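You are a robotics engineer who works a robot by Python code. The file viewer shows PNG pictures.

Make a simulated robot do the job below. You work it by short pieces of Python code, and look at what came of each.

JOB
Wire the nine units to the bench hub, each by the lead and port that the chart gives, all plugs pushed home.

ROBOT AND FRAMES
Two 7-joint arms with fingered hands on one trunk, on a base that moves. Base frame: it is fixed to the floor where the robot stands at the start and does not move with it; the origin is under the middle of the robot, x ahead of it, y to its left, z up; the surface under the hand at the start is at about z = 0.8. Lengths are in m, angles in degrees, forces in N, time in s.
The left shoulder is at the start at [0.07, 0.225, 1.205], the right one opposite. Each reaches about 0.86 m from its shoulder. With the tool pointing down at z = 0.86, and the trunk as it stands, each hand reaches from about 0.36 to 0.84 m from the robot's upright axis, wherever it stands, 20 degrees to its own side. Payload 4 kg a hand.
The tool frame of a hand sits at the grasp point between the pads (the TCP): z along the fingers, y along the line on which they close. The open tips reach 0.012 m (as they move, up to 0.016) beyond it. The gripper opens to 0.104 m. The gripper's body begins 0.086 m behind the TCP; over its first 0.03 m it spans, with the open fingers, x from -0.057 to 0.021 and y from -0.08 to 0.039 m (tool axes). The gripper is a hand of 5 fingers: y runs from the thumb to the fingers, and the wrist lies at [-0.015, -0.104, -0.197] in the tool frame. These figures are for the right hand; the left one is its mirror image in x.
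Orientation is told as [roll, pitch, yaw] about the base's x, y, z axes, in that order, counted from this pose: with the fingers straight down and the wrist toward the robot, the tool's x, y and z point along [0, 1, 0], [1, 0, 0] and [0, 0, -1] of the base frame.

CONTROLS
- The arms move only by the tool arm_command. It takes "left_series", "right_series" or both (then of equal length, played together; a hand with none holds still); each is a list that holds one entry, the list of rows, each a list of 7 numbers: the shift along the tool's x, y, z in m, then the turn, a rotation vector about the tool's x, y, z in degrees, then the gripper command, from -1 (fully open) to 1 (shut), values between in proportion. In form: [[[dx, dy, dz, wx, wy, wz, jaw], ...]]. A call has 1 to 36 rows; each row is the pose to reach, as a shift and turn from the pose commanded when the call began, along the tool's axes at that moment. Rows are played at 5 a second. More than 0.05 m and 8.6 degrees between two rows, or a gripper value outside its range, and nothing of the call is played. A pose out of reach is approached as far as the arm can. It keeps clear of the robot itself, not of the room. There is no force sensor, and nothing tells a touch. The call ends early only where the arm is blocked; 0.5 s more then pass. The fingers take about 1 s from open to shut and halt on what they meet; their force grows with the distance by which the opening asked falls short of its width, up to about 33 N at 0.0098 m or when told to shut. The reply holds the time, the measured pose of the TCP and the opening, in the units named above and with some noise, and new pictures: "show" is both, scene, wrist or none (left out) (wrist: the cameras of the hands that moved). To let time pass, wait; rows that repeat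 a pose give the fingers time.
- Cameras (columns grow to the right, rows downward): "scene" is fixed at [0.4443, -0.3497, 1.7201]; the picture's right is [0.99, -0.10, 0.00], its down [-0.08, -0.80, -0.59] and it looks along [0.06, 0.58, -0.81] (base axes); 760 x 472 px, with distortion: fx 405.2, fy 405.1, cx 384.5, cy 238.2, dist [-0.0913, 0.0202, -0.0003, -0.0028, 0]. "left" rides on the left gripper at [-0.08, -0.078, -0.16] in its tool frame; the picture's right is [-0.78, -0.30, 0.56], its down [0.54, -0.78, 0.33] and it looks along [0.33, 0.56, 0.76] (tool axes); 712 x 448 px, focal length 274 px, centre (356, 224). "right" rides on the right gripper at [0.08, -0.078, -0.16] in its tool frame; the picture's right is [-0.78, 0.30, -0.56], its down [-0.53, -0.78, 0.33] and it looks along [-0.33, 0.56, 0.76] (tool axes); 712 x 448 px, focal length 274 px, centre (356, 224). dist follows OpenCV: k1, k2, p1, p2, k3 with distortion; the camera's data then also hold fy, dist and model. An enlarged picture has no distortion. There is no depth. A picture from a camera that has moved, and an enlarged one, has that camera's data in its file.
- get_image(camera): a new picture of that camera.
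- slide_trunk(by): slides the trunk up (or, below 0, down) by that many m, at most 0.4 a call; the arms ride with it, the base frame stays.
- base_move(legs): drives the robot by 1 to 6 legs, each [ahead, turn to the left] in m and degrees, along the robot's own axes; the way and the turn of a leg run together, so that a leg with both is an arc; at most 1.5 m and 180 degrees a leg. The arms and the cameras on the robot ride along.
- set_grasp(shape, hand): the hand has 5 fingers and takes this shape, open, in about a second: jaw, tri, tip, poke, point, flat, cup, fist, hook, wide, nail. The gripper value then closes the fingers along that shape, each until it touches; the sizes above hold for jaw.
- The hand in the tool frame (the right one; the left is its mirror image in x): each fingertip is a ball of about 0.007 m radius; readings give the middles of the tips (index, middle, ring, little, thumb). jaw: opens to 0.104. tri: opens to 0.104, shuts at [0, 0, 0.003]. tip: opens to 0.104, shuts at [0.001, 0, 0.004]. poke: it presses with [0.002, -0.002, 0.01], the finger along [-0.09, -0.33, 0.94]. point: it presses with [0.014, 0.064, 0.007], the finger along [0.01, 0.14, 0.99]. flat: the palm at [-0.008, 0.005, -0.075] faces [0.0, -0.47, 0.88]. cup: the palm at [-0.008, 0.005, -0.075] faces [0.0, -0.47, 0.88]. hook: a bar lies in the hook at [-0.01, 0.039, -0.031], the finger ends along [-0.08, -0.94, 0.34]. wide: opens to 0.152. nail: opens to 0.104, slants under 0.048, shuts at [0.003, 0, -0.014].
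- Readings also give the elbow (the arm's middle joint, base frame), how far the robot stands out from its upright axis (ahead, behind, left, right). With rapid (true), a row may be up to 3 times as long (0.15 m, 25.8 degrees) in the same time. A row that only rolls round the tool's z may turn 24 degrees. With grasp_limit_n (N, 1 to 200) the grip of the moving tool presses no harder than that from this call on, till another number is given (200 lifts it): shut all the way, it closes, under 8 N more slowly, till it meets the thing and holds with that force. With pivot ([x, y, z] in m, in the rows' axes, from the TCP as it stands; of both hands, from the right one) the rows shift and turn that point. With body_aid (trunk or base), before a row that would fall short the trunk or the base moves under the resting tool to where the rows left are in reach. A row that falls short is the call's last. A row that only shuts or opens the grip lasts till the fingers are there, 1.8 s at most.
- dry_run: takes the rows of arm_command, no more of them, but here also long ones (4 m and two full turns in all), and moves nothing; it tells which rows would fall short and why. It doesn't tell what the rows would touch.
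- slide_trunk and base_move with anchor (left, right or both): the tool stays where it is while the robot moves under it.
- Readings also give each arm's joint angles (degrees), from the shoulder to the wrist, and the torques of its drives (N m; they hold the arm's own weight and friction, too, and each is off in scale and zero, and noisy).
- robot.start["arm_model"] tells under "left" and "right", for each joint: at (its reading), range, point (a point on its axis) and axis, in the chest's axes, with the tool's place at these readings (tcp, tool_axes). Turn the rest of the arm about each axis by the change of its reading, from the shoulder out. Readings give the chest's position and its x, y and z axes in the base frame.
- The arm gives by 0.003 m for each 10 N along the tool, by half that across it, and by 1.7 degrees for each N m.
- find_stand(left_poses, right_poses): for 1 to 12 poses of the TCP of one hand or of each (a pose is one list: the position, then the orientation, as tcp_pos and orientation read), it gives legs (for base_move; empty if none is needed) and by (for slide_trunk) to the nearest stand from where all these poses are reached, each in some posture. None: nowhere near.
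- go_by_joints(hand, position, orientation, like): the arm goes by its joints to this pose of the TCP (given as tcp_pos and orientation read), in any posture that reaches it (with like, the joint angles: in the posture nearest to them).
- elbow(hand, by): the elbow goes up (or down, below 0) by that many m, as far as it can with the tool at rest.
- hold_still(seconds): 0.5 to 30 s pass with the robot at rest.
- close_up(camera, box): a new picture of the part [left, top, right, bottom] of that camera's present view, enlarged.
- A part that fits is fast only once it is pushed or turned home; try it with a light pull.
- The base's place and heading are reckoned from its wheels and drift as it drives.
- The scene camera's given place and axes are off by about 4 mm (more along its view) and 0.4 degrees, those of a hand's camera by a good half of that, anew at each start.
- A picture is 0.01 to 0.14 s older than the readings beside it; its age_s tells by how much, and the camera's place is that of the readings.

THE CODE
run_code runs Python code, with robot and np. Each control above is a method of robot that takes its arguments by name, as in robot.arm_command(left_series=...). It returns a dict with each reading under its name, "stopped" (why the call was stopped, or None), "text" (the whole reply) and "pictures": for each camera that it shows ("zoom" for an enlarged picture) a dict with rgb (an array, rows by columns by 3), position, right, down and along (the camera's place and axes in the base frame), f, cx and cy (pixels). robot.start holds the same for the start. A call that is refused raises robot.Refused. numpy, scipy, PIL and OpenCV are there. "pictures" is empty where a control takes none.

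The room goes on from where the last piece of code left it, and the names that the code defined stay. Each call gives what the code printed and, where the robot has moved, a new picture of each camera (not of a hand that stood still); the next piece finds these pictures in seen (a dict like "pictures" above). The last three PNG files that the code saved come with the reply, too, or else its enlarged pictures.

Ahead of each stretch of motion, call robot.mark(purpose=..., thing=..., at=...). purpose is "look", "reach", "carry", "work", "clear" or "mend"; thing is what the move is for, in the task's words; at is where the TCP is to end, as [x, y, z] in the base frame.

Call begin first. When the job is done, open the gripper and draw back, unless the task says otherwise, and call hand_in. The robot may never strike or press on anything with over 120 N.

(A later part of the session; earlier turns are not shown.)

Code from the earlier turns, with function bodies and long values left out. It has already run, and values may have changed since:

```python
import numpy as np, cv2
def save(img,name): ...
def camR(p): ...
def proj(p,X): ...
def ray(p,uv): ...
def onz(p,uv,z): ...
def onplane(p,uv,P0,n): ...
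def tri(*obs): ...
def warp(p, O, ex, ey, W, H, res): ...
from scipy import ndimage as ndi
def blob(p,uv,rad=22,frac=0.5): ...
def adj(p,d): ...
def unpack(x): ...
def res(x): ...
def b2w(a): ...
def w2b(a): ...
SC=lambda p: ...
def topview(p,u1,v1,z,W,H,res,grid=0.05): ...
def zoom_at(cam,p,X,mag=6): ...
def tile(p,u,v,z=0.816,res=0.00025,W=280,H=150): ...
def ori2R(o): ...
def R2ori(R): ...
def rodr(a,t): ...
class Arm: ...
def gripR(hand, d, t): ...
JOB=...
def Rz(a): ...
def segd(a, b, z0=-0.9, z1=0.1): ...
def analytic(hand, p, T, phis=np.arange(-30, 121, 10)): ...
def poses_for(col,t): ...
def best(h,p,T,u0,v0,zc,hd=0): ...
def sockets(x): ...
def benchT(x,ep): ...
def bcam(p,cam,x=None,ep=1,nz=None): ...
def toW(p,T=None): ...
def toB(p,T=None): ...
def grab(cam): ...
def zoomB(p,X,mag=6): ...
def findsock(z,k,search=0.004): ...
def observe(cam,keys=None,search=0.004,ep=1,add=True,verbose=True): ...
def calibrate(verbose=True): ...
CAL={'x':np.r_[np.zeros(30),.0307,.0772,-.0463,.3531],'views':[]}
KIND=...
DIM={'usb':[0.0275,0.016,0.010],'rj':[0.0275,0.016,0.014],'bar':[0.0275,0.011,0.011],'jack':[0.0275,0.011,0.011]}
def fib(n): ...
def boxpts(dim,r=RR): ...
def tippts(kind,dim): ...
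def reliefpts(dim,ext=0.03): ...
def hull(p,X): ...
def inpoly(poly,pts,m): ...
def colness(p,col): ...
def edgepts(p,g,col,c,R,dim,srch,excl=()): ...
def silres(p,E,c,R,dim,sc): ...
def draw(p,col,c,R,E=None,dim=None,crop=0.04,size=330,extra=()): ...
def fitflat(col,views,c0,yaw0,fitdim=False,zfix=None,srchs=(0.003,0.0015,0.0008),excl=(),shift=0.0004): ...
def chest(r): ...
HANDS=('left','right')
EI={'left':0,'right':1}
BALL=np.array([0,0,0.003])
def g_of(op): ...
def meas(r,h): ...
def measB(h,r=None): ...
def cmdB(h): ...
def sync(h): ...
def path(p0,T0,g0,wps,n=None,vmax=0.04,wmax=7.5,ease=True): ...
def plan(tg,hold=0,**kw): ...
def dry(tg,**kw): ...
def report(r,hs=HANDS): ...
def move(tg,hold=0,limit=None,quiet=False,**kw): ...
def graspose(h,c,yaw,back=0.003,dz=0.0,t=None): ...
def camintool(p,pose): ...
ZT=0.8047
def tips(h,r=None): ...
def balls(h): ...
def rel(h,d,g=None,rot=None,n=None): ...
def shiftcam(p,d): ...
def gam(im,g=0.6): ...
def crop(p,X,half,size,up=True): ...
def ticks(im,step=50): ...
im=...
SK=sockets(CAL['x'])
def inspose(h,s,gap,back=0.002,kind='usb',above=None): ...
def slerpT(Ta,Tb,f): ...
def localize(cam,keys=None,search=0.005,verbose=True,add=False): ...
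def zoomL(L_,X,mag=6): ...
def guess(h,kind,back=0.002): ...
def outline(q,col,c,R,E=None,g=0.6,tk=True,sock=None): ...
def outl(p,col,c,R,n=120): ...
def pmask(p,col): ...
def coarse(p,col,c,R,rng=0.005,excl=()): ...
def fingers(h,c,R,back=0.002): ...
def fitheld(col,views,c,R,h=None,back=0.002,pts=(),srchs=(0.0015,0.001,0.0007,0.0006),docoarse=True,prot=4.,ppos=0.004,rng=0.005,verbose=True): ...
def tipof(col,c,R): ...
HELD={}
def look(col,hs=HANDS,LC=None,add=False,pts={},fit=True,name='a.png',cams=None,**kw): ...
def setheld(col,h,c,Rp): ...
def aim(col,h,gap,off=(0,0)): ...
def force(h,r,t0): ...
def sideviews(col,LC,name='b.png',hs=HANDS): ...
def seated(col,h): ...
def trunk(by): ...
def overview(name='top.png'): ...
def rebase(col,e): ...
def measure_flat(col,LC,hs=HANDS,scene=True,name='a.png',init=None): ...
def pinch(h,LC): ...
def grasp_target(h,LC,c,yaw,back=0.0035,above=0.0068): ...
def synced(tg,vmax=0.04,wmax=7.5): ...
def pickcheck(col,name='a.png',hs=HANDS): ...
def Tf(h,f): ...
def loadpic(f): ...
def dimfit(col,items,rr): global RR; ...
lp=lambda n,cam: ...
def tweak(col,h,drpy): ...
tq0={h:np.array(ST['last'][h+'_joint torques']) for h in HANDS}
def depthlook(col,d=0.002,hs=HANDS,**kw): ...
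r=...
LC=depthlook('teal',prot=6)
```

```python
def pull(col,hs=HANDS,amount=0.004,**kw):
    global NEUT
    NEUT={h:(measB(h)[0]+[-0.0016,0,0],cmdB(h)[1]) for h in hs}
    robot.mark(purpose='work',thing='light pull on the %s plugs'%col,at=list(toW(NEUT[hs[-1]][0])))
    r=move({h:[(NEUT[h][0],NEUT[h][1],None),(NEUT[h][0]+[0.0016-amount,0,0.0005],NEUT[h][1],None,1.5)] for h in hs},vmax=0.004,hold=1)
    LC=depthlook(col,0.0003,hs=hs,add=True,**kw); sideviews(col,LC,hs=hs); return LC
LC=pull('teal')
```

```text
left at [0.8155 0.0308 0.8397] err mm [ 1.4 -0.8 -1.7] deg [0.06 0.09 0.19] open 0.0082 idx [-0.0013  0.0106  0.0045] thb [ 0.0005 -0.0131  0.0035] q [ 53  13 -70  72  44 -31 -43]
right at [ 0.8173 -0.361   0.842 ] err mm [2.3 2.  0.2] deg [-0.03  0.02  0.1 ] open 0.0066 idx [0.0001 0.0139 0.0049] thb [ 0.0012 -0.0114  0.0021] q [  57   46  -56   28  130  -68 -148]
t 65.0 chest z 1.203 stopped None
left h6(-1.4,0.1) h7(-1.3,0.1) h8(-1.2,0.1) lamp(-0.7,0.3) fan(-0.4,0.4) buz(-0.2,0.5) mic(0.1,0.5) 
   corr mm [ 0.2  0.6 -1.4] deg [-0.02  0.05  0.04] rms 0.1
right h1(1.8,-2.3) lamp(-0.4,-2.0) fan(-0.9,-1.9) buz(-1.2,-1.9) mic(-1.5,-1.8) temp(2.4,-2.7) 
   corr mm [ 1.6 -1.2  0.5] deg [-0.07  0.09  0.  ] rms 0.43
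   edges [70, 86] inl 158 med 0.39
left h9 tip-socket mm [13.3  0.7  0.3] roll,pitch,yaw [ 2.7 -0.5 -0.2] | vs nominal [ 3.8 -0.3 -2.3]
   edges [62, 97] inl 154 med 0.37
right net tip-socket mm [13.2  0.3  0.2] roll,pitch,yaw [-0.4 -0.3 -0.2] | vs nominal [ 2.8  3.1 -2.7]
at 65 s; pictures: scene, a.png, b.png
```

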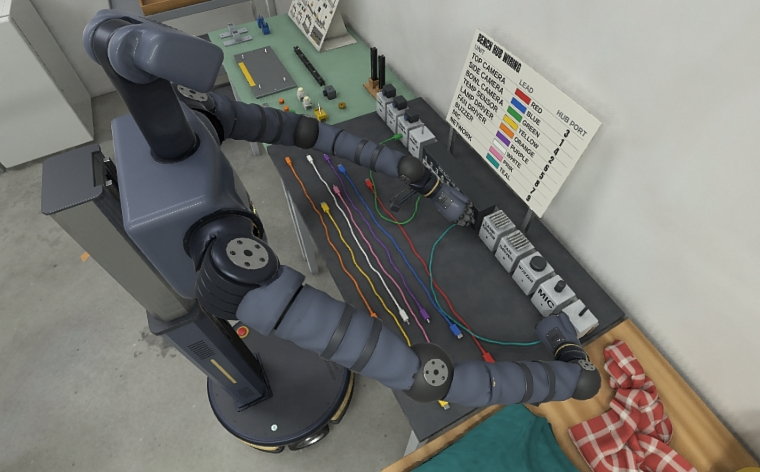

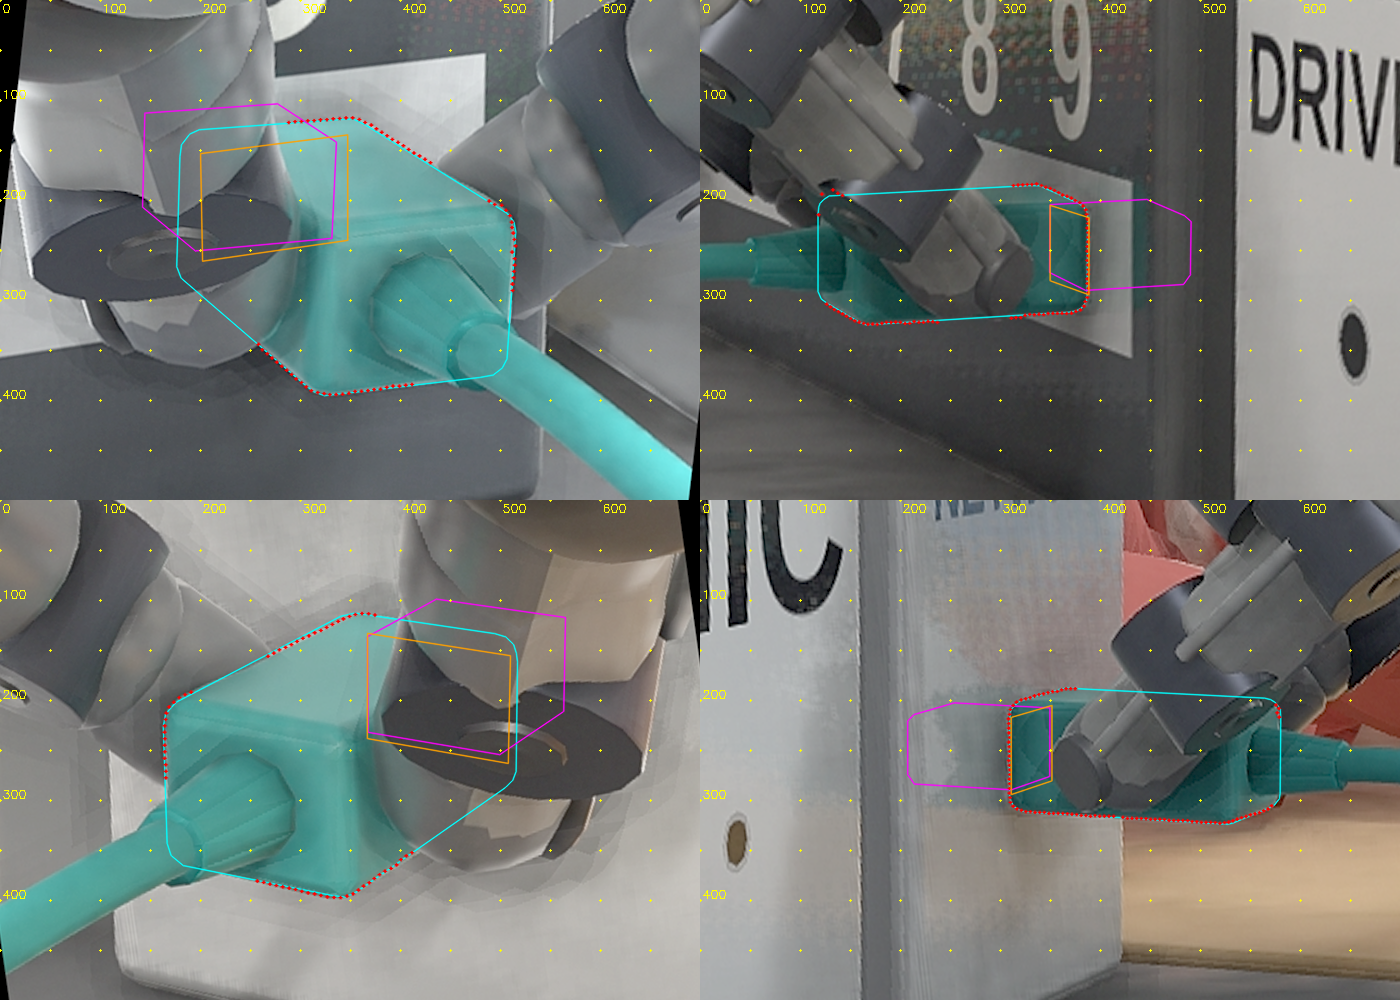

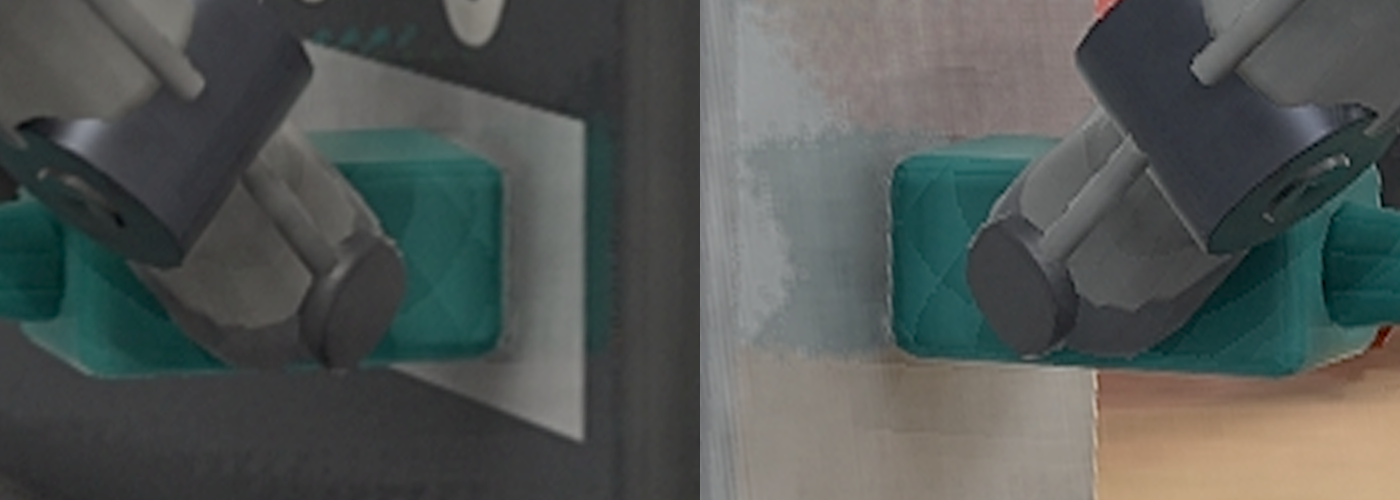

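```python
def release_wps(h,op):
    p,T=NEUT[h]; g=g_of(op)
    return [(p+[0.0008,0,0],T,1.,1),(p+[0.0005,0,0],T,g,1),(p+[0.0005,0,0],T,g,1)]
def hover_tg(col,op,dz=0.05,off={},lift=0.03,zmid=0.915,hs=HANDS,opn=0.026):
    tg={}
    for h in hs:
        p0,T0=cmdB(h); p1,T1=graspose(h,*rebase(col,EI[h])); p1=p1+[0,0,dz]+off.get(h,0)
        tg[h]=[(p0+[-0.013,0,lift],T0,g_of(op),2),((p0+p1)/2*[1,1,0]+[-0.015,0,zmid],slerpT(T0,T1,0.5),g_of(opn)),(p1,T1,g_of(opn))]
    return synced(tg)
robot.mark(purpose='clear',thing='teal lead',at=list(toW(cmdB('right')[0]+[-0.013,0,0.03])))
r=move({h:release_wps(h,0.026) for h in HANDS},ease=False,quiet=True)
calibrate()
tg=hover_tg('red',0.026,off={'left':np.array([0,0.03,0])})
d=dry(tg)
```

```text
rms 0.55 27 views
scene [  0.7  -0.2 -10.1] mm [ 0.03  0.21 -0.  ] deg +- [2.3 2.1 1.3] mm [0.09 0.12 0.11] deg
left [-0.5  0.6 -0.6] mm [-0.29 -0.06  0.01] deg +- [0.6 0.3 0.4] mm [0.05 0.05 0.05] deg
right [-2.3  2.4 -3.4] mm [0.03 0.09 0.05] deg +- [0.6 0.3 0.4] mm [0.05 0.04 0.05] deg
ep0 [ 3.5  3.  -4.1] mm [0.01 0.   0.03] deg +- [0.7 0.8 0.7] mm [0.05 0.06 0.09] deg
ep1 [ 5.9  3.8 -3.9] mm [ 0.02 -0.   -0.05] deg +- [0.3 0.2 0.6] mm [0.03 0.06 0.04] deg
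[ 0.031   0.078  -0.0488  0.3552]
18 rows; every row is in reach
left fingertips at the last pose, as now bent (base frame): [[0.505, 0.56, 0.857], [0.491, 0.524, 0.901], [0.487, 0.53, 0.918], [0.485, 0.534, 0.931], [0.466, 0.544, 0.858]]
right fingertips at the last pose, as now bent (base frame): [[0.744, -0.052, 0.857], [0.709, -0.034, 0.903], [0.71, -0.042, 0.919], [0.71, -0.047, 0.932], [0.704, -0.067, 0.858]]
at 67 s; pictures: scene, right, left
```

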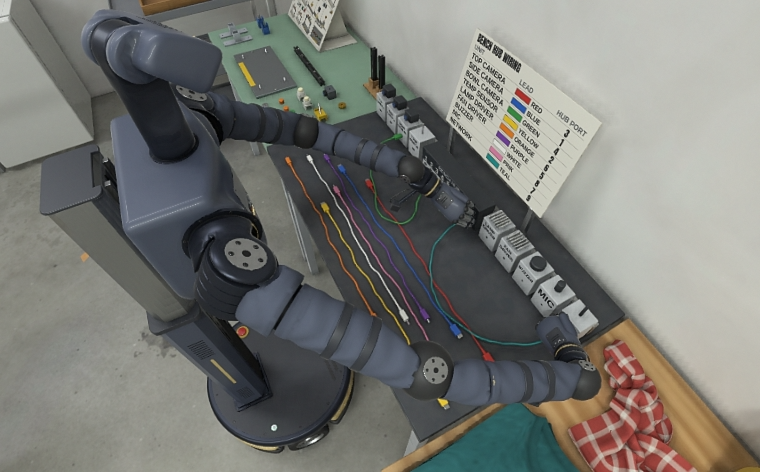

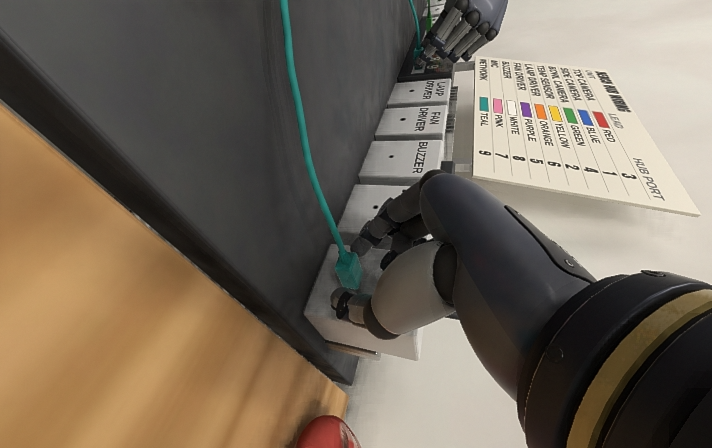

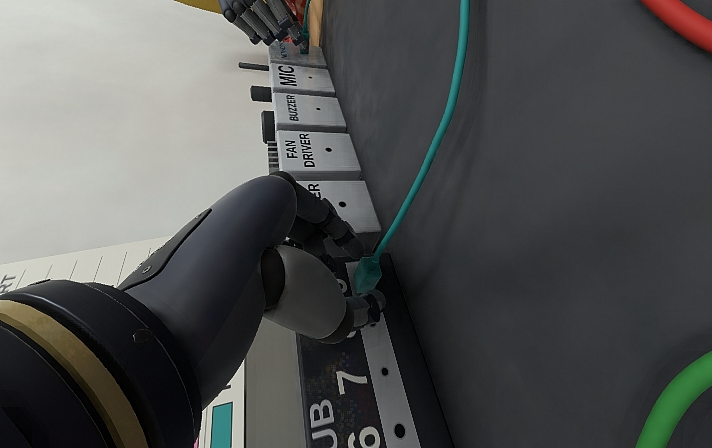

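```python
overview()
save(gam(robot.close_up(camera='scene',box=[410,290,530,375])['pictures']['zoom']['rgb'],0.8),'a.png')
save(gam(robot.close_up(camera='scene',box=[335,160,455,240])['pictures']['zoom']['rgb'],0.8),'b.png')
```

```text
at 67 s; pictures: top.png, a.png, b.png
```

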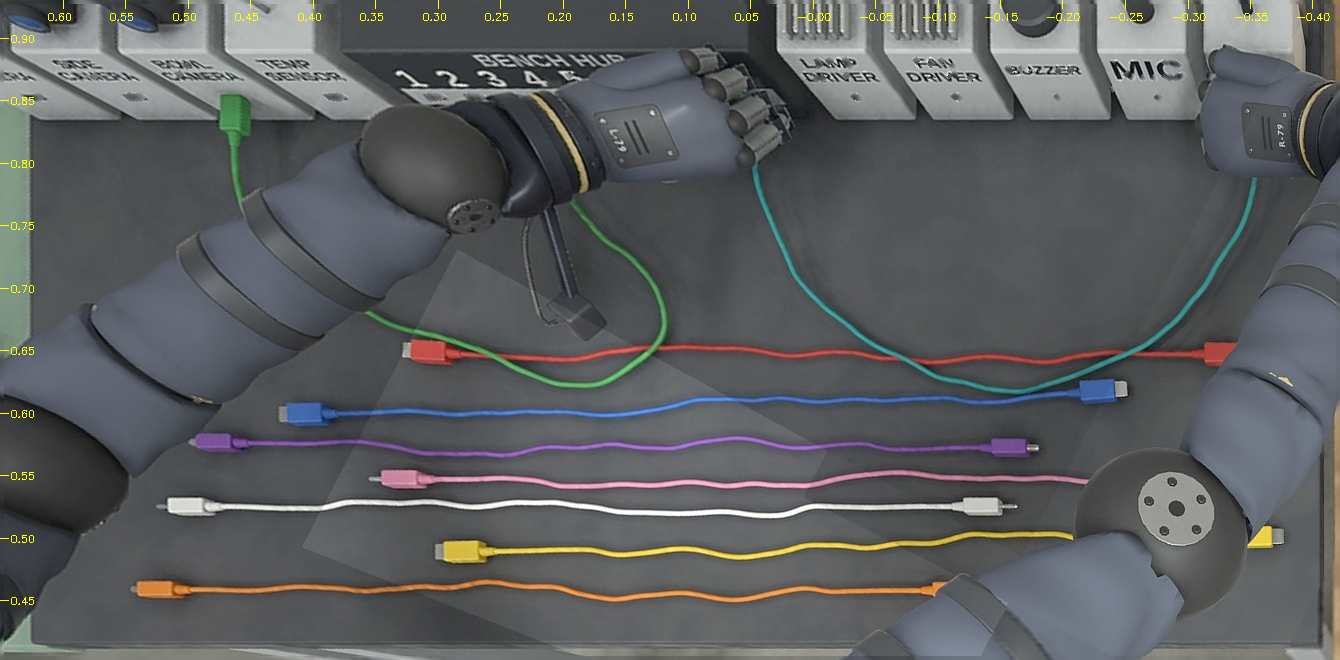

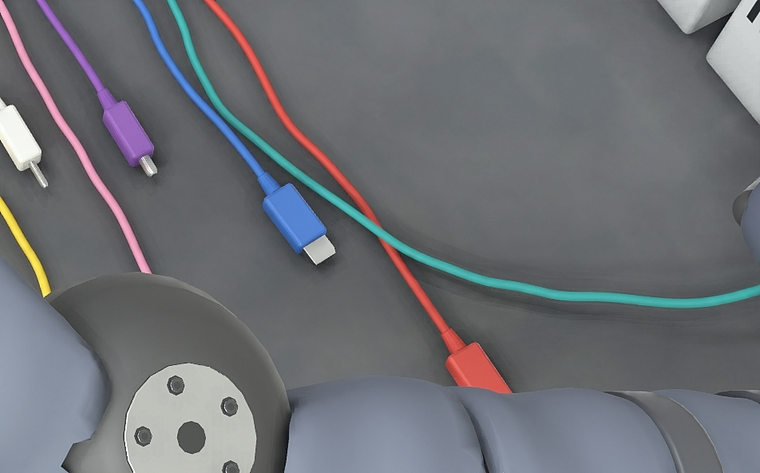

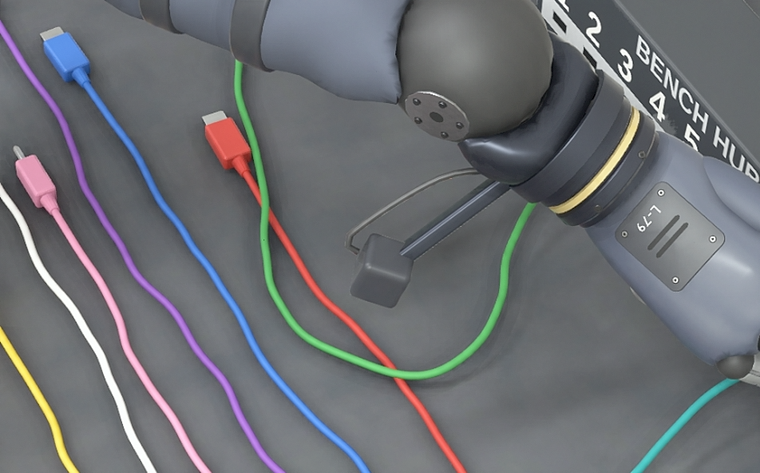

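```python
def xsect(p,col,P,n,half=0.02):
    s=np.arange(-half,half,0.0002); X=P+s[:,None]*n; uv=proj(p,X); m=ndi.map_coordinates(pmask(p,col),[uv[:,1],uv[:,0]],order=1)
    m=np.clip(m-0.4*m.max(),0,None); return (m*s).sum()/m.sum() if m.sum()>0 else np.nan
def cord3d(col,views,P,n):
    zs=np.arange(0.0,0.03,0.0005); d=np.array([[xsect(p,col,np.array([P[0],P[1],ZT+z]),n) for p in views] for z in zs]); i=np.nanargmin(np.abs(d[:,0]-d[:,1]))
    return np.array([P[0],P[1],ZT+zs[i]])+n*d[i].mean(),abs(d[i,0]-d[i,1])
LC={h:localize(h,verbose=False) for h in HANDS}; gs=grab('scene')
n=np.array([0.72,0.69,0])
for P in([0.67,-0.285],[0.685,-0.298],[0.70,-0.312],[0.715,-0.324]):
    X=np.array([*P,ZT+0.008]); V_=[zoomL(LC['right'],X,2.5),zoomB(gs,X)]
    print(cord3d('teal',V_,P,n))
z=zoomB(gs,[0.622,0.185,ZT])
for v in(0.21,0.2,0.19,0.18,0.17,0.16):
    print(v,[round(u0+xsect(z,c,np.array([u0,v,ZT+0.0022]),np.array([1.,0,0]),0.015),4) for c,u0 in(('blue',0.6),('green',0.622),('red',0.645))])
```

```text
(array([ 0.6728, -0.2823,  0.8087]), np.float64(0.009333929748795534))
(array([ 0.6814, -0.3015,  0.8167]), np.float64(0.0002554257887469897))
(array([ 0.6964, -0.3155,  0.8192]), np.float64(3.7936833553402216e-05))
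(array([ 0.7127, -0.3262,  0.8222]), np.float64(0.00025774146231081433))
0.21 [np.float64(0.6017), np.float64(0.6254), np.float64(0.6439)]
0.2 [np.float64(0.6016), np.float64(0.6235), np.float64(0.6435)]
0.19 [np.float64(0.6008), np.float64(0.623), np.float64(0.6438)]
0.18 [np.float64(0.5996), np.float64(0.623), np.float64(0.6456)]
0.17 [np.float64(0.5989), np.float64(0.6248), np.float64(0.6482)]
0.16 [np.float64(0.5991), np.float64(0.6294), np.float64(0.6499)]
at 67 s; pictures: 747_zoom.png, 748_zoom.png, 749_zoom.png
```

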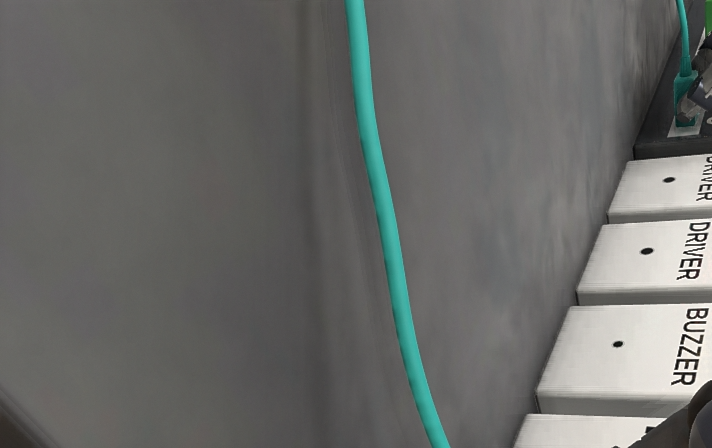

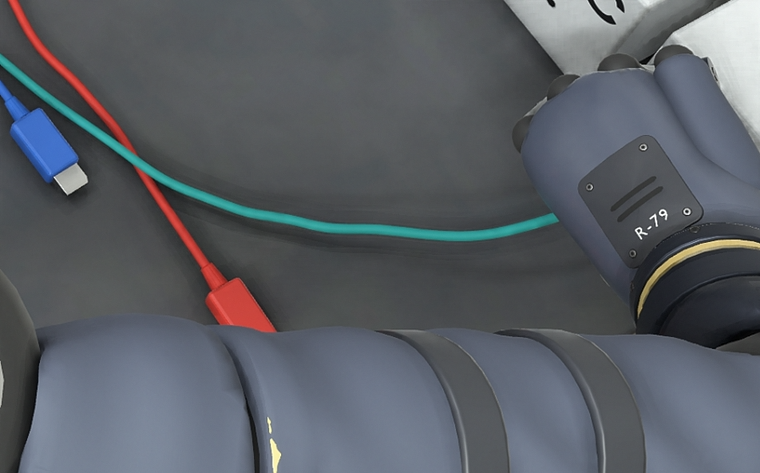

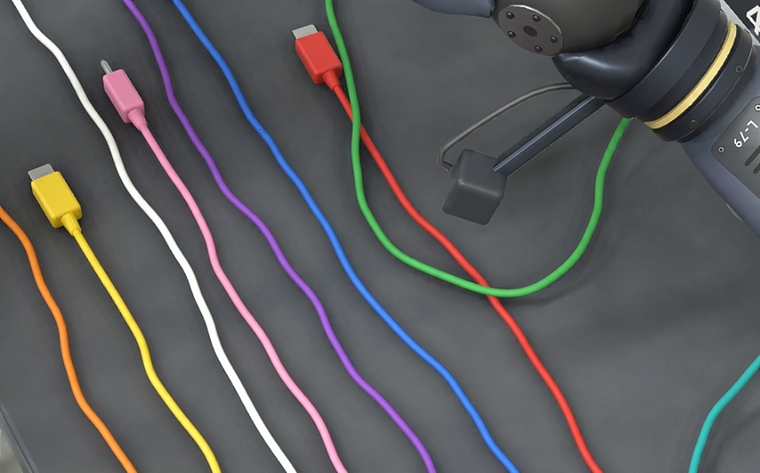

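```python
for P,n in(([0.67,0.12],[0,1.,0]),([0.685,0.118],[0,1.,0]),([0.70,0.122],[-0.3,0.95,0]),([0.715,0.128],[-0.5,0.86,0])):
    X=np.array([*P,ZT+0.008]); V_=[zoomL(LC['left'],X,2.5),zoomB(gs,X)]
    print(cord3d('green',V_,P,np.array(n)),proj(LC['left'][0],X))
z=zoomB(gs,[0.69,0.12,ZT]); im=warp(z,[0.80,0.22,ZT+0.009],[0,-1,0],[-1,0,0],700,700,0.0003); save(ticks(gam(im),100),'a.png')
```

```text
Traceback (most recent call last):
  File "code68", line 4, in <module>
    print(cord3d('green',V_,P,np.array(n)),proj(LC['left'][0],X))
          ~~~~~~^^^^^^^^^^^^^^^^^^^^^^^^^^
  File "code67", line 6, in cord3d
    zs=np.arange(0.0,0.03,0.0005); d=np.array([[xsect(p,col,np.array([P[0],P[1],ZT+z]),n) for p in views] for z in zs]); i=np.nanargmin(np.abs(d[:,0]-d[:,1]))
                                                                                                                           ~~~~~~~~~~~~^^^^^^^^^^^^^^^^^^^^^^^
ValueError: All-NaN slice encountered
at 67 s; pictures: 750_zoom.png, 751_zoom.png
```

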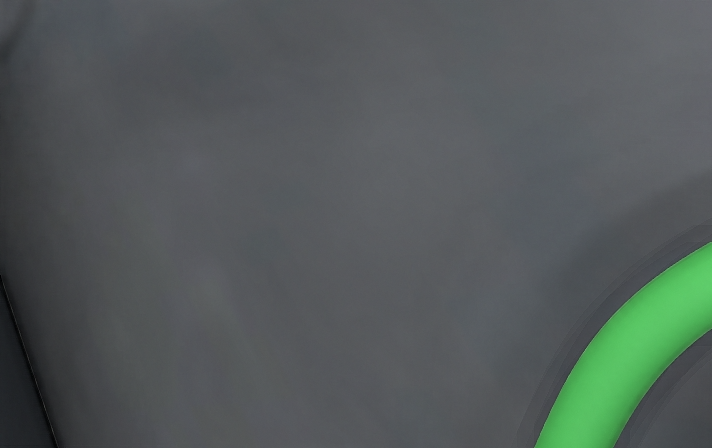

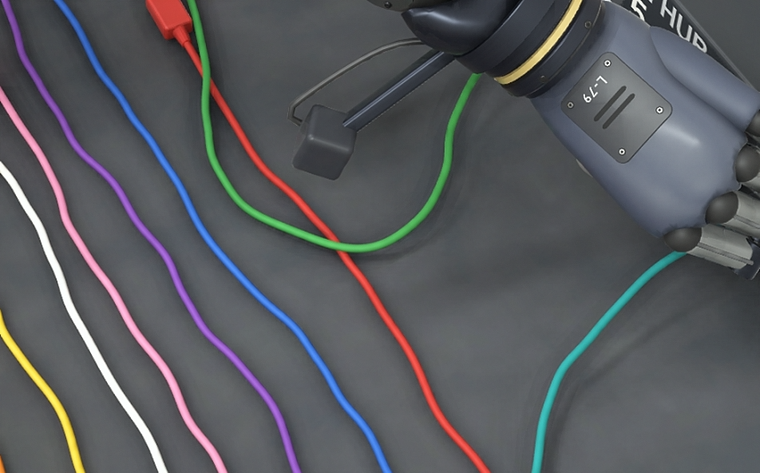

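```python
zg=zoomB(gs,[0.69,0.12,ZT]); zt=zoomB(gs,[0.68,-0.30,ZT+0.012])
for u in(0.66,0.67,0.68,0.69,0.70,0.71,0.72): print(u,round(0.12+xsect(zg,'green',np.array([u,0.12,ZT+0.009]),np.array([0,1.,0]),0.025),4))
def cordpose(h,P,yaw,t=30):
    d=np.array([np.cos(np.radians(yaw)),np.sin(np.radians(yaw)),0]); T=gripR(h,d,t); return np.array(P)-T@BALL,T
CP={'left':([0.682,0.114,ZT+0.009],5),'right':([0.6814,-0.3015,0.8167],-46)}
tg={}
for h in HANDS:
    p0,T0=cmdB(h); p1,T1=cordpose(h,*CP[h]); p1=p1+[0,0,0.025]
    tg[h]=[(p0+[-0.013,0,0.03],T0,None,2),((p0+p1)/2*[1,1,0]+[-0.01,0,0.875],slerpT(T0,T1,0.6),None),(p1,T1,g_of(0.02))]
tg=synced(tg,0.03); d=dry(tg,vmax=0.03)
if 'every row is in reach' in d['text']:
    robot.mark(purpose='mend',thing='green and teal cords lying over the red lead',at=list(toW(tg['left'][-1][0])))
    r=move(tg,vmax=0.03,hold=1)
    LC={h:localize(h) for h in HANDS}
    for h,col,z,n in(('left','green',zg,[0,1.,0]),('right','teal',zt,[0.72,0.69,0])):
        P=CP[h][0]; print(h,cord3d(col,[zoomL(LC[h],P,4),z],P,np.array(n)),'pinch',pinch(h,LC))
```

```text
0.66 0.117
0.67 0.1148
0.68 0.1159
0.69 0.1188
0.7 0.1235
0.71 0.1308
0.72 0.1402
11 rows; every row is in reach
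left fingertips at the last pose, as now bent (base frame): [[0.606, 0.344, 0.834], [0.577, 0.359, 0.883], [0.586, 0.365, 0.898], [0.592, 0.368, 0.91], [0.587, 0.381, 0.835]]
right fingertips at the last pose, as now bent (base frame): [[0.757, -0.005, 0.837], [0.729, -0.02, 0.888], [0.738, -0.026, 0.903], [0.744, -0.031, 0.914], [0.739, -0.043, 0.838]]
left at [0.6799 0.1117 0.8414] err mm [-0.6 -2.2  0.1] deg [0.18 0.02 0.26] open 0.0211 idx [-0.0009  0.0173  0.0042] thb [ 0.0005 -0.0177  0.0038] q [ 44  31 -68 106  38 -50 -25]
right at [ 0.6815 -0.3017  0.8422] err mm [ 1.2 -1.3 -2.1] deg [-0.09 -0.21  0.16] open 0.0216 idx [0.0005 0.0169 0.0045] thb [ 0.0002 -0.0185  0.0025] q [ 46  77 -74 106  39 -26   1]
t 69.7 chest z 1.205 stopped None
left h5(-0.4,1.8) h6(-0.4,1.7) buz(-0.7,1.1) mic(-0.8,0.9) 
   corr mm [0.8 0.1 0.3] deg [ 0.01  0.08 -0.17] rms 0.21
right lamp(0.3,-0.8) fan(0.5,-0.8) buz(0.6,-0.8) 
   corr mm [ 0.3  0.6 -0.6] deg [0.   0.07 0.02] rms 0.3
left (array([0.682 , 0.1154, 0.8152]), np.float64(0.0002676598225549061)) pinch [0.6824 0.1114 0.8366]
right (array([ 0.681 , -0.3019,  0.8182]), np.float64(6.122245366458061e-06)) pinch [ 0.6813 -0.3024  0.8398]
at 70 s; pictures: scene, right, left, 771_zoom.png, 772_zoom.png, 773_zoom.png
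```

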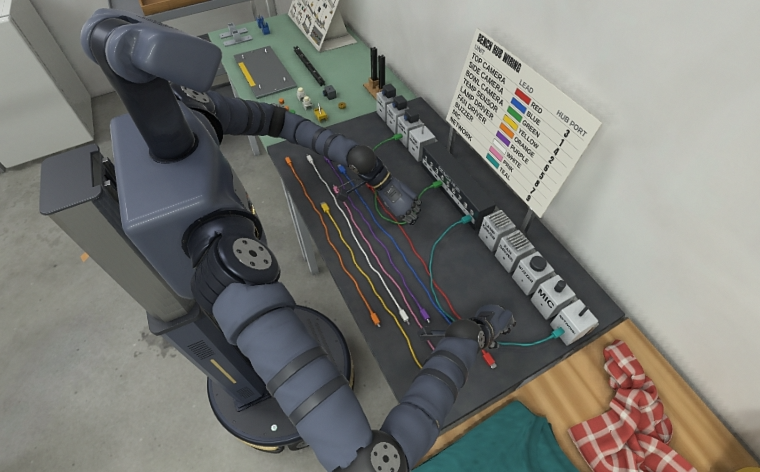

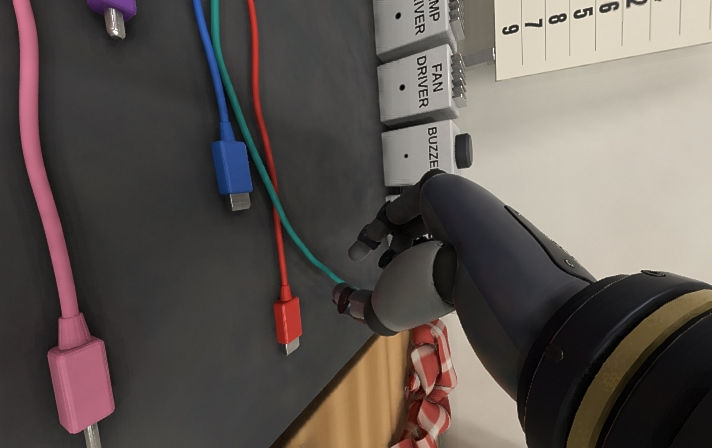

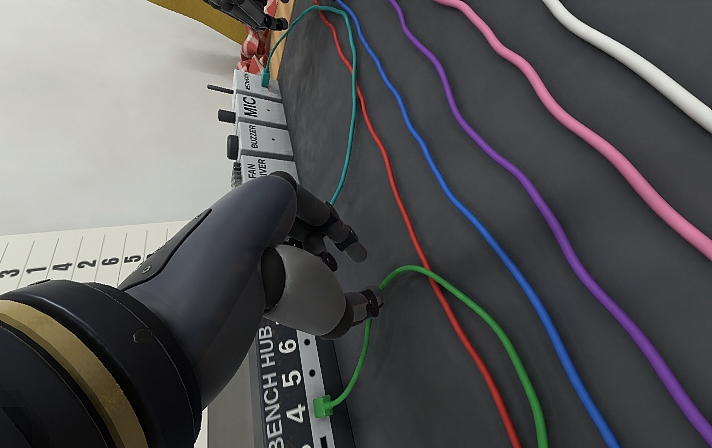

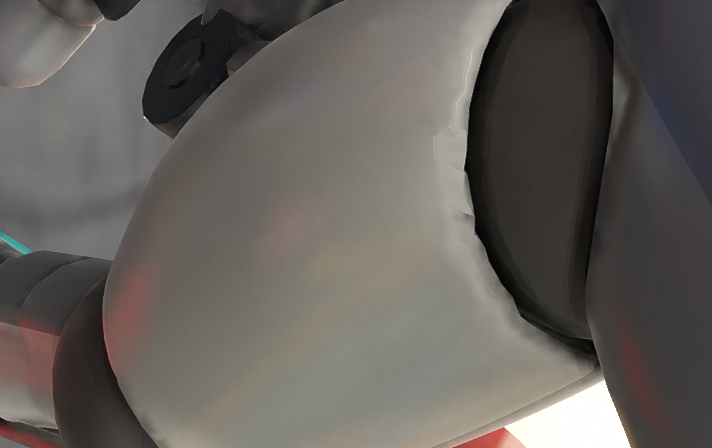

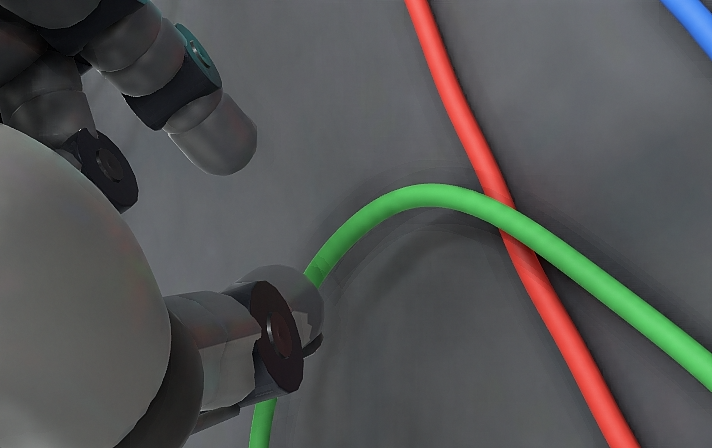

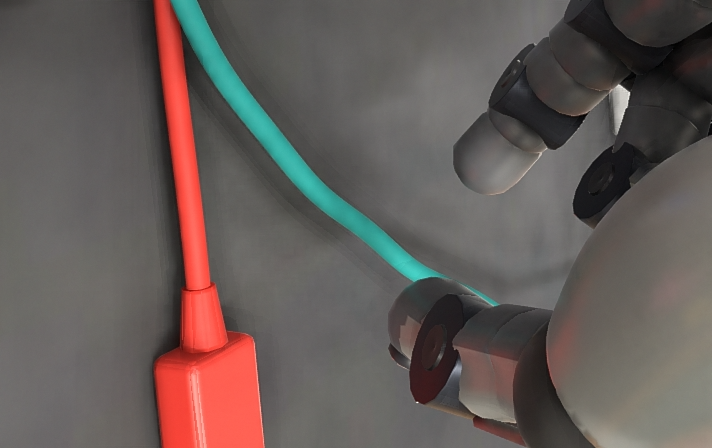

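```python
tgt={'left':np.array([0.682,0.1152,0.8130]),'right':np.array([0.681,-0.3019,0.8148])}
dv={h:tgt[h]-pinch(h,LC) for h in HANDS}
r=move({h:[rel(h,dv[h],g_of(0.016),n=3)] for h in HANDS},vmax=0.01,quiet=True)
r=move({h:[rel(h,[0,0,0],1.)] for h in HANDS},hold=1,limit=10)
dest={'left':([0.735,0.09,0.818],35),'right':([0.715,-0.372,0.819],-52)}
tg={}
for h in HANDS:
    p0,T0=cmdB(h); p1,T1=cordpose(h,*dest[h]); tg[h]=[((p0+p1)/2+[0,0,0.012],slerpT(T0,T1,0.5),None),(p1,T1,None)]
tg=synced(tg,0.013,5); d=dry(tg,vmax=0.013,wmax=5)
if 'every row is in reach' in d['text']: r=move(tg,vmax=0.013,wmax=5)
overview()
```

```text
left at [0.6805 0.1177 0.8175] err mm [ 0.4  0.  -0.2] deg [0.18 0.02 0.26] open 0.0002 idx [-0.0018  0.0042  0.0039] thb [ 0.0001 -0.0067  0.004 ] q [ 42  32 -68 103  38 -47 -26]
right at [ 0.6795 -0.3003  0.8195] err mm [-0.6 -0.4  0.2] deg [-0.16 -0.14  0.16] open 0.0 idx [0.0024 0.0044 0.0049] thb [ 0.001  -0.0064  0.004 ] q [ 43  75 -74 103  34 -24   4]
t 72.1 chest z 1.205 stopped None
7 rows; every row is in reach
left fingertips at the last pose, as now bent (base frame): [[0.657, 0.356, 0.812], [0.64, 0.345, 0.866], [0.643, 0.355, 0.881], [0.646, 0.361, 0.892], [0.648, 0.364, 0.813]]
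right fingertips at the last pose, as now bent (base frame): [[0.801, -0.073, 0.811], [0.786, -0.071, 0.867], [0.793, -0.079, 0.881], [0.798, -0.083, 0.892], [0.8, -0.081, 0.813]]
left at [0.7331 0.0888 0.8201] err mm [-0.6 -0.3 -0.5] deg [ 0.01 -0.22  0.26] open 0.0002 idx [-0.0018  0.0042  0.0039] thb [ 0.0002 -0.0079  0.0042] q [ 39  14 -62  92   9 -64   2]
right at [ 0.7151 -0.3706  0.8214] err mm [ 1.   0.2 -0.2] deg [0.06 0.07 0.36] open 0.0 idx [0.0028 0.0038 0.0059] thb [ 0.0004 -0.0049  0.0038] q [ 49  74 -77  90  52 -20 -10]
t 74.2 chest z 1.205 stopped None
at 74 s; pictures: scene, right, left, top.png
```

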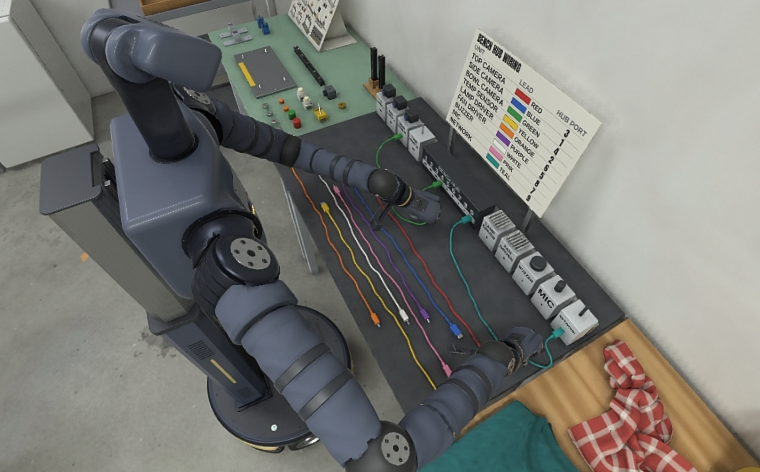

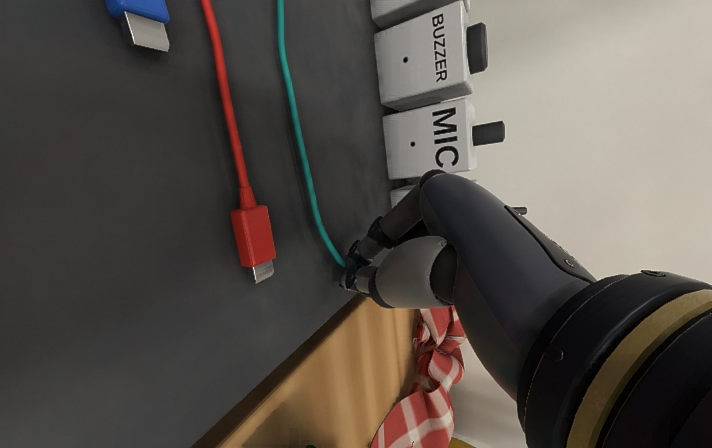

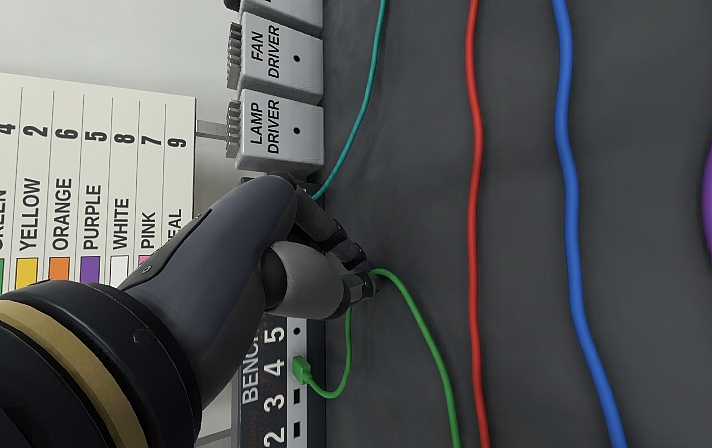

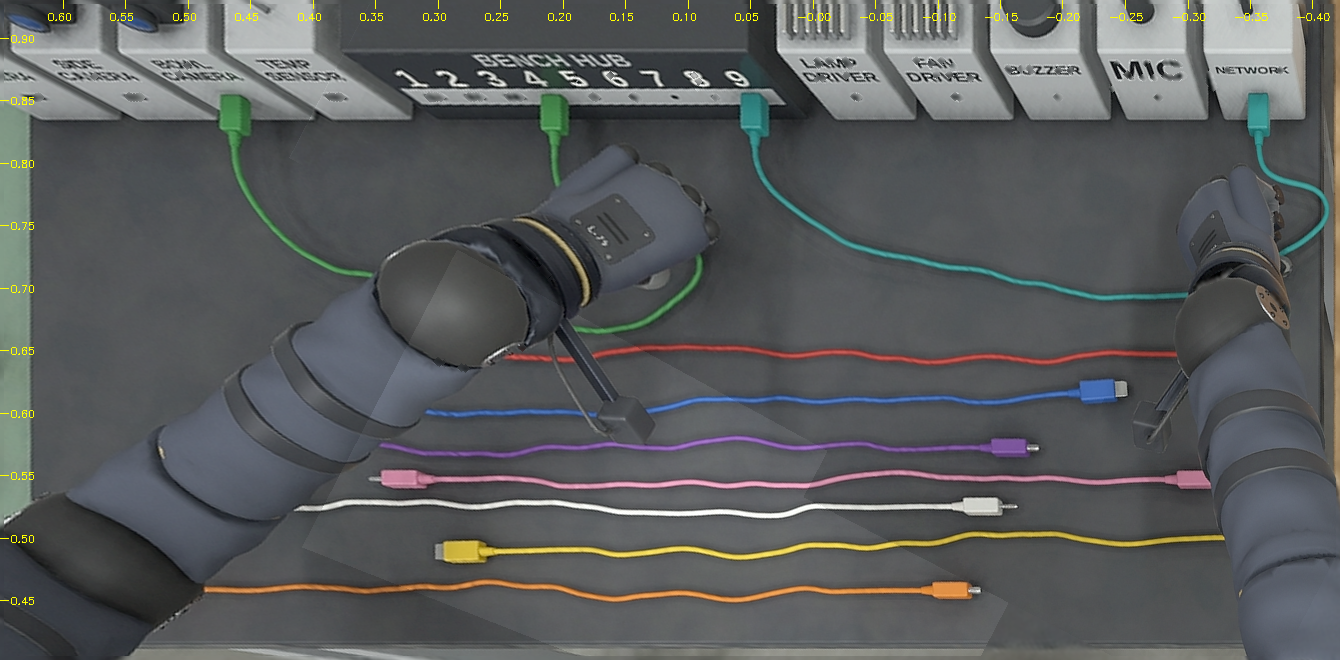

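```python
go=g_of(0.024)
r=move({'left':[rel('left',[0.024,-0.008,-0.004],None,n=3),rel('left',[0.024,-0.008,-0.004],go,n=2)],'right':[rel('right',[0.003,-0.002,-0.004],None,n=3),rel('right',[0.003,-0.002,-0.004],go,n=2)]},ease=False,hold=1,quiet=True)
tg=hover_tg('red',0.024,dz=0.04,zmid=0.885,lift=0.035)
for h in HANDS: w=tg[h][0]; tg[h][0]=(cmdB(h)[0]+[-0.003,0,0.035],*w[1:])
d=dry(tg)
if 'every row is in reach' in d['text']:
    robot.mark(purpose='reach',thing='red lead, both plugs',at=list(toW(rebase('red',1)[0])))
    r=move(tg,hold=1,limit=22); overview()
```

```text
13 rows; every row is in reach
left fingertips at the last pose, as now bent (base frame): [[0.514, 0.531, 0.847], [0.503, 0.498, 0.891], [0.497, 0.502, 0.908], [0.495, 0.505, 0.92], [0.478, 0.516, 0.848]]
right fingertips at the last pose, as now bent (base frame): [[0.741, -0.053, 0.847], [0.71, -0.036, 0.891], [0.71, -0.043, 0.908], [0.71, -0.047, 0.92], [0.705, -0.067, 0.848]]
left at [0.6492 0.2982 0.8526] err mm [ 0.7 -0.4 -1.3] deg [0.08 0.1  0.21] open 0.0259 idx [0.     0.0202 0.0037] thb [-0.0001 -0.0203  0.003 ] q [  30   23  -57  110  -17 -111   31]
right at [ 0.646  -0.3232  0.8553] err mm [-0.1  0.4  1.4] deg [0.28 0.11 0.1 ] open 0.0258 idx [-0.0005  0.0195  0.004 ] thb [-0.0004 -0.0211  0.0029] q [ 43  66 -72 114   8 -80  46]
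t 79.6 chest z 1.2045 stopped None
at 80 s; pictures: scene, right, left, top.png
```

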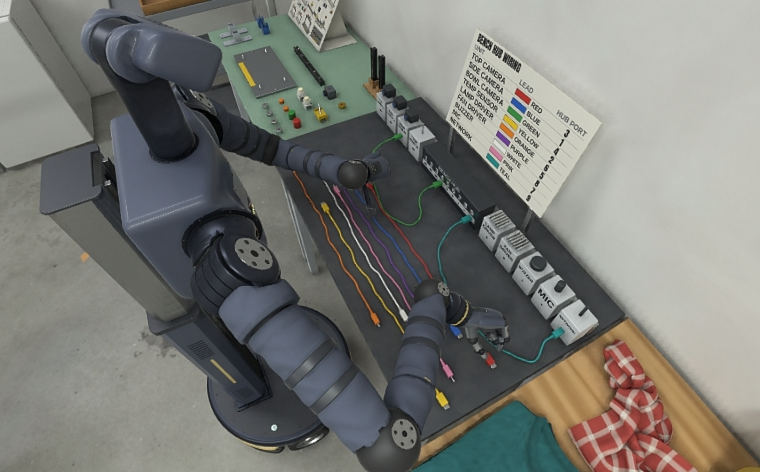

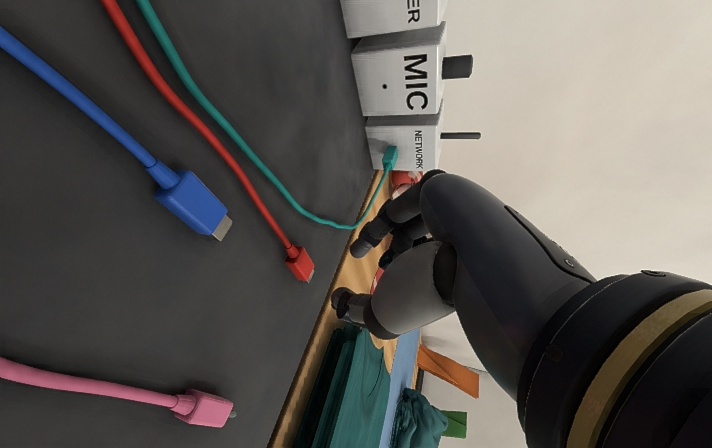

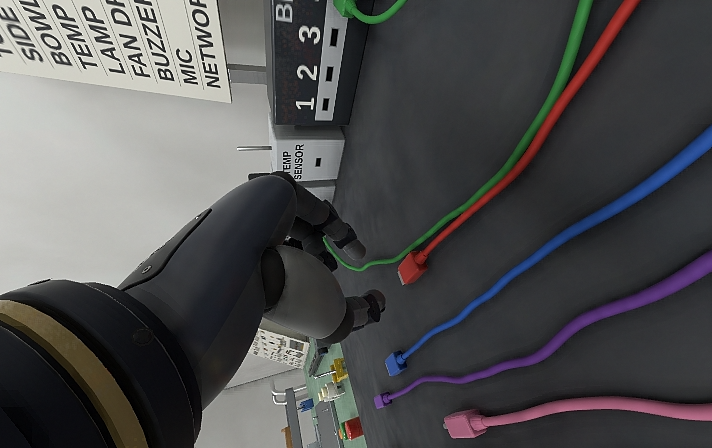

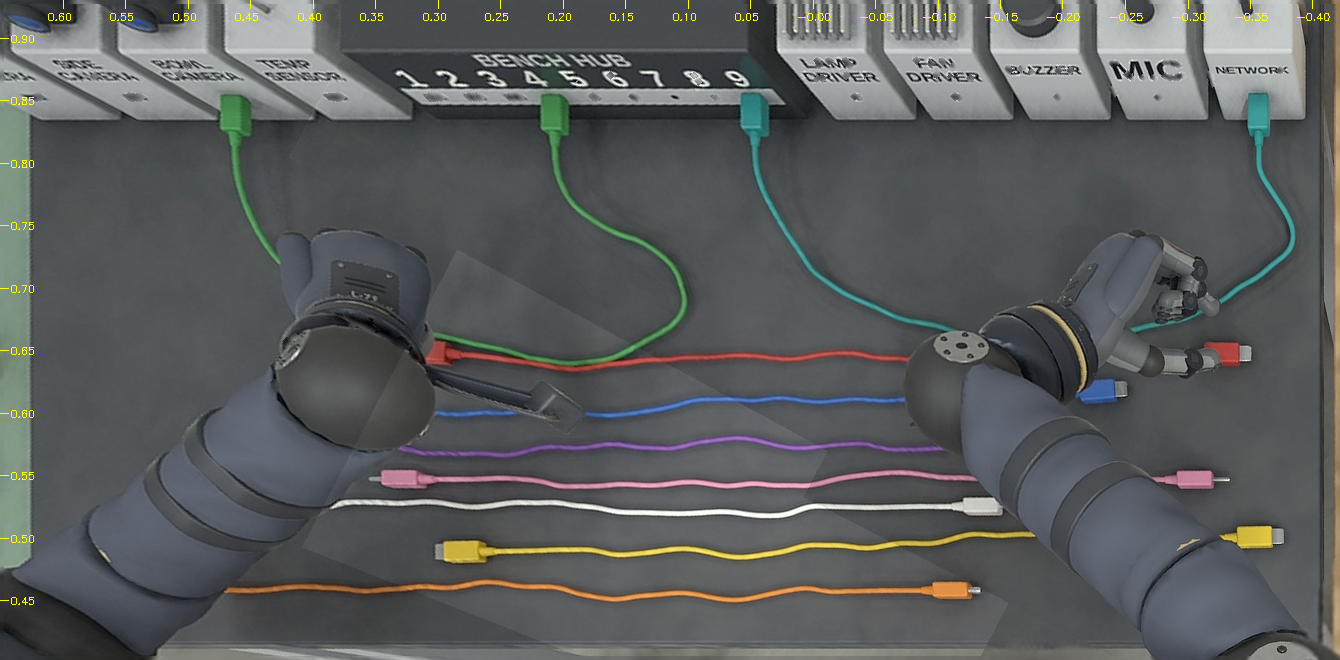

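```python
LC={h:localize(h,add=True) for h in HANDS}
FL=measure_flat('red',LC,scene=False)
def nearmap(h,c,LC,name,z=None,mag=2.2):
    q=zoomL(LC[h],c,mag); im=warp(q,[c[0]+0.06,c[1]+0.09,ZT+0.0022 if z is None else z],[0,-1,0],[-1,0,0],900,600,0.0002); save(ticks(gam(im)),name)
nearmap('left',FL['left'][0],LC,'b.png'); nearmap('right',FL['right'][0],LC,'c.png')
q=zoomL(LC['left'],FL['left'][0],2.2)
for v in np.arange(0.25,0.40,0.015): print(round(v,3),round(0.675+xsect(q,'green',np.array([0.675,v,ZT+0.0022]),np.array([1.,0,0]),0.035),4),end='; ')
```

```text
left h1(3.1,0.6) h2(2.9,0.6) h3(2.9,0.6) temp(3.7,0.6) 
   corr mm [ 0.6 -1.1 -0.7] deg [0.26 0.07 0.07] rms 0.22
right mic(0.4,-0.6) 
   corr mm [0.3 0.2 0. ] deg [-0.03  0.05  0.03] rms 0.07
left red own view [0.649  0.304  0.8083] yaw 86.0 vs scene [ 0.5  0.4 -1.2] [136]
right red own view [ 0.6464 -0.3267  0.809 ] yaw -89.6 vs scene [ 0.2  1.9 -0.5] [136]
0.25 0.6522; 0.265 0.6551; 0.28 0.6585; 0.295 0.6622; 0.31 0.6653; 0.325 0.6691; 0.34 0.676; 0.355 0.6843; 0.37 0.692; 0.385 0.6985; 0.4 0.7028;
at 80 s; pictures: a.png, b.png, c.png
```

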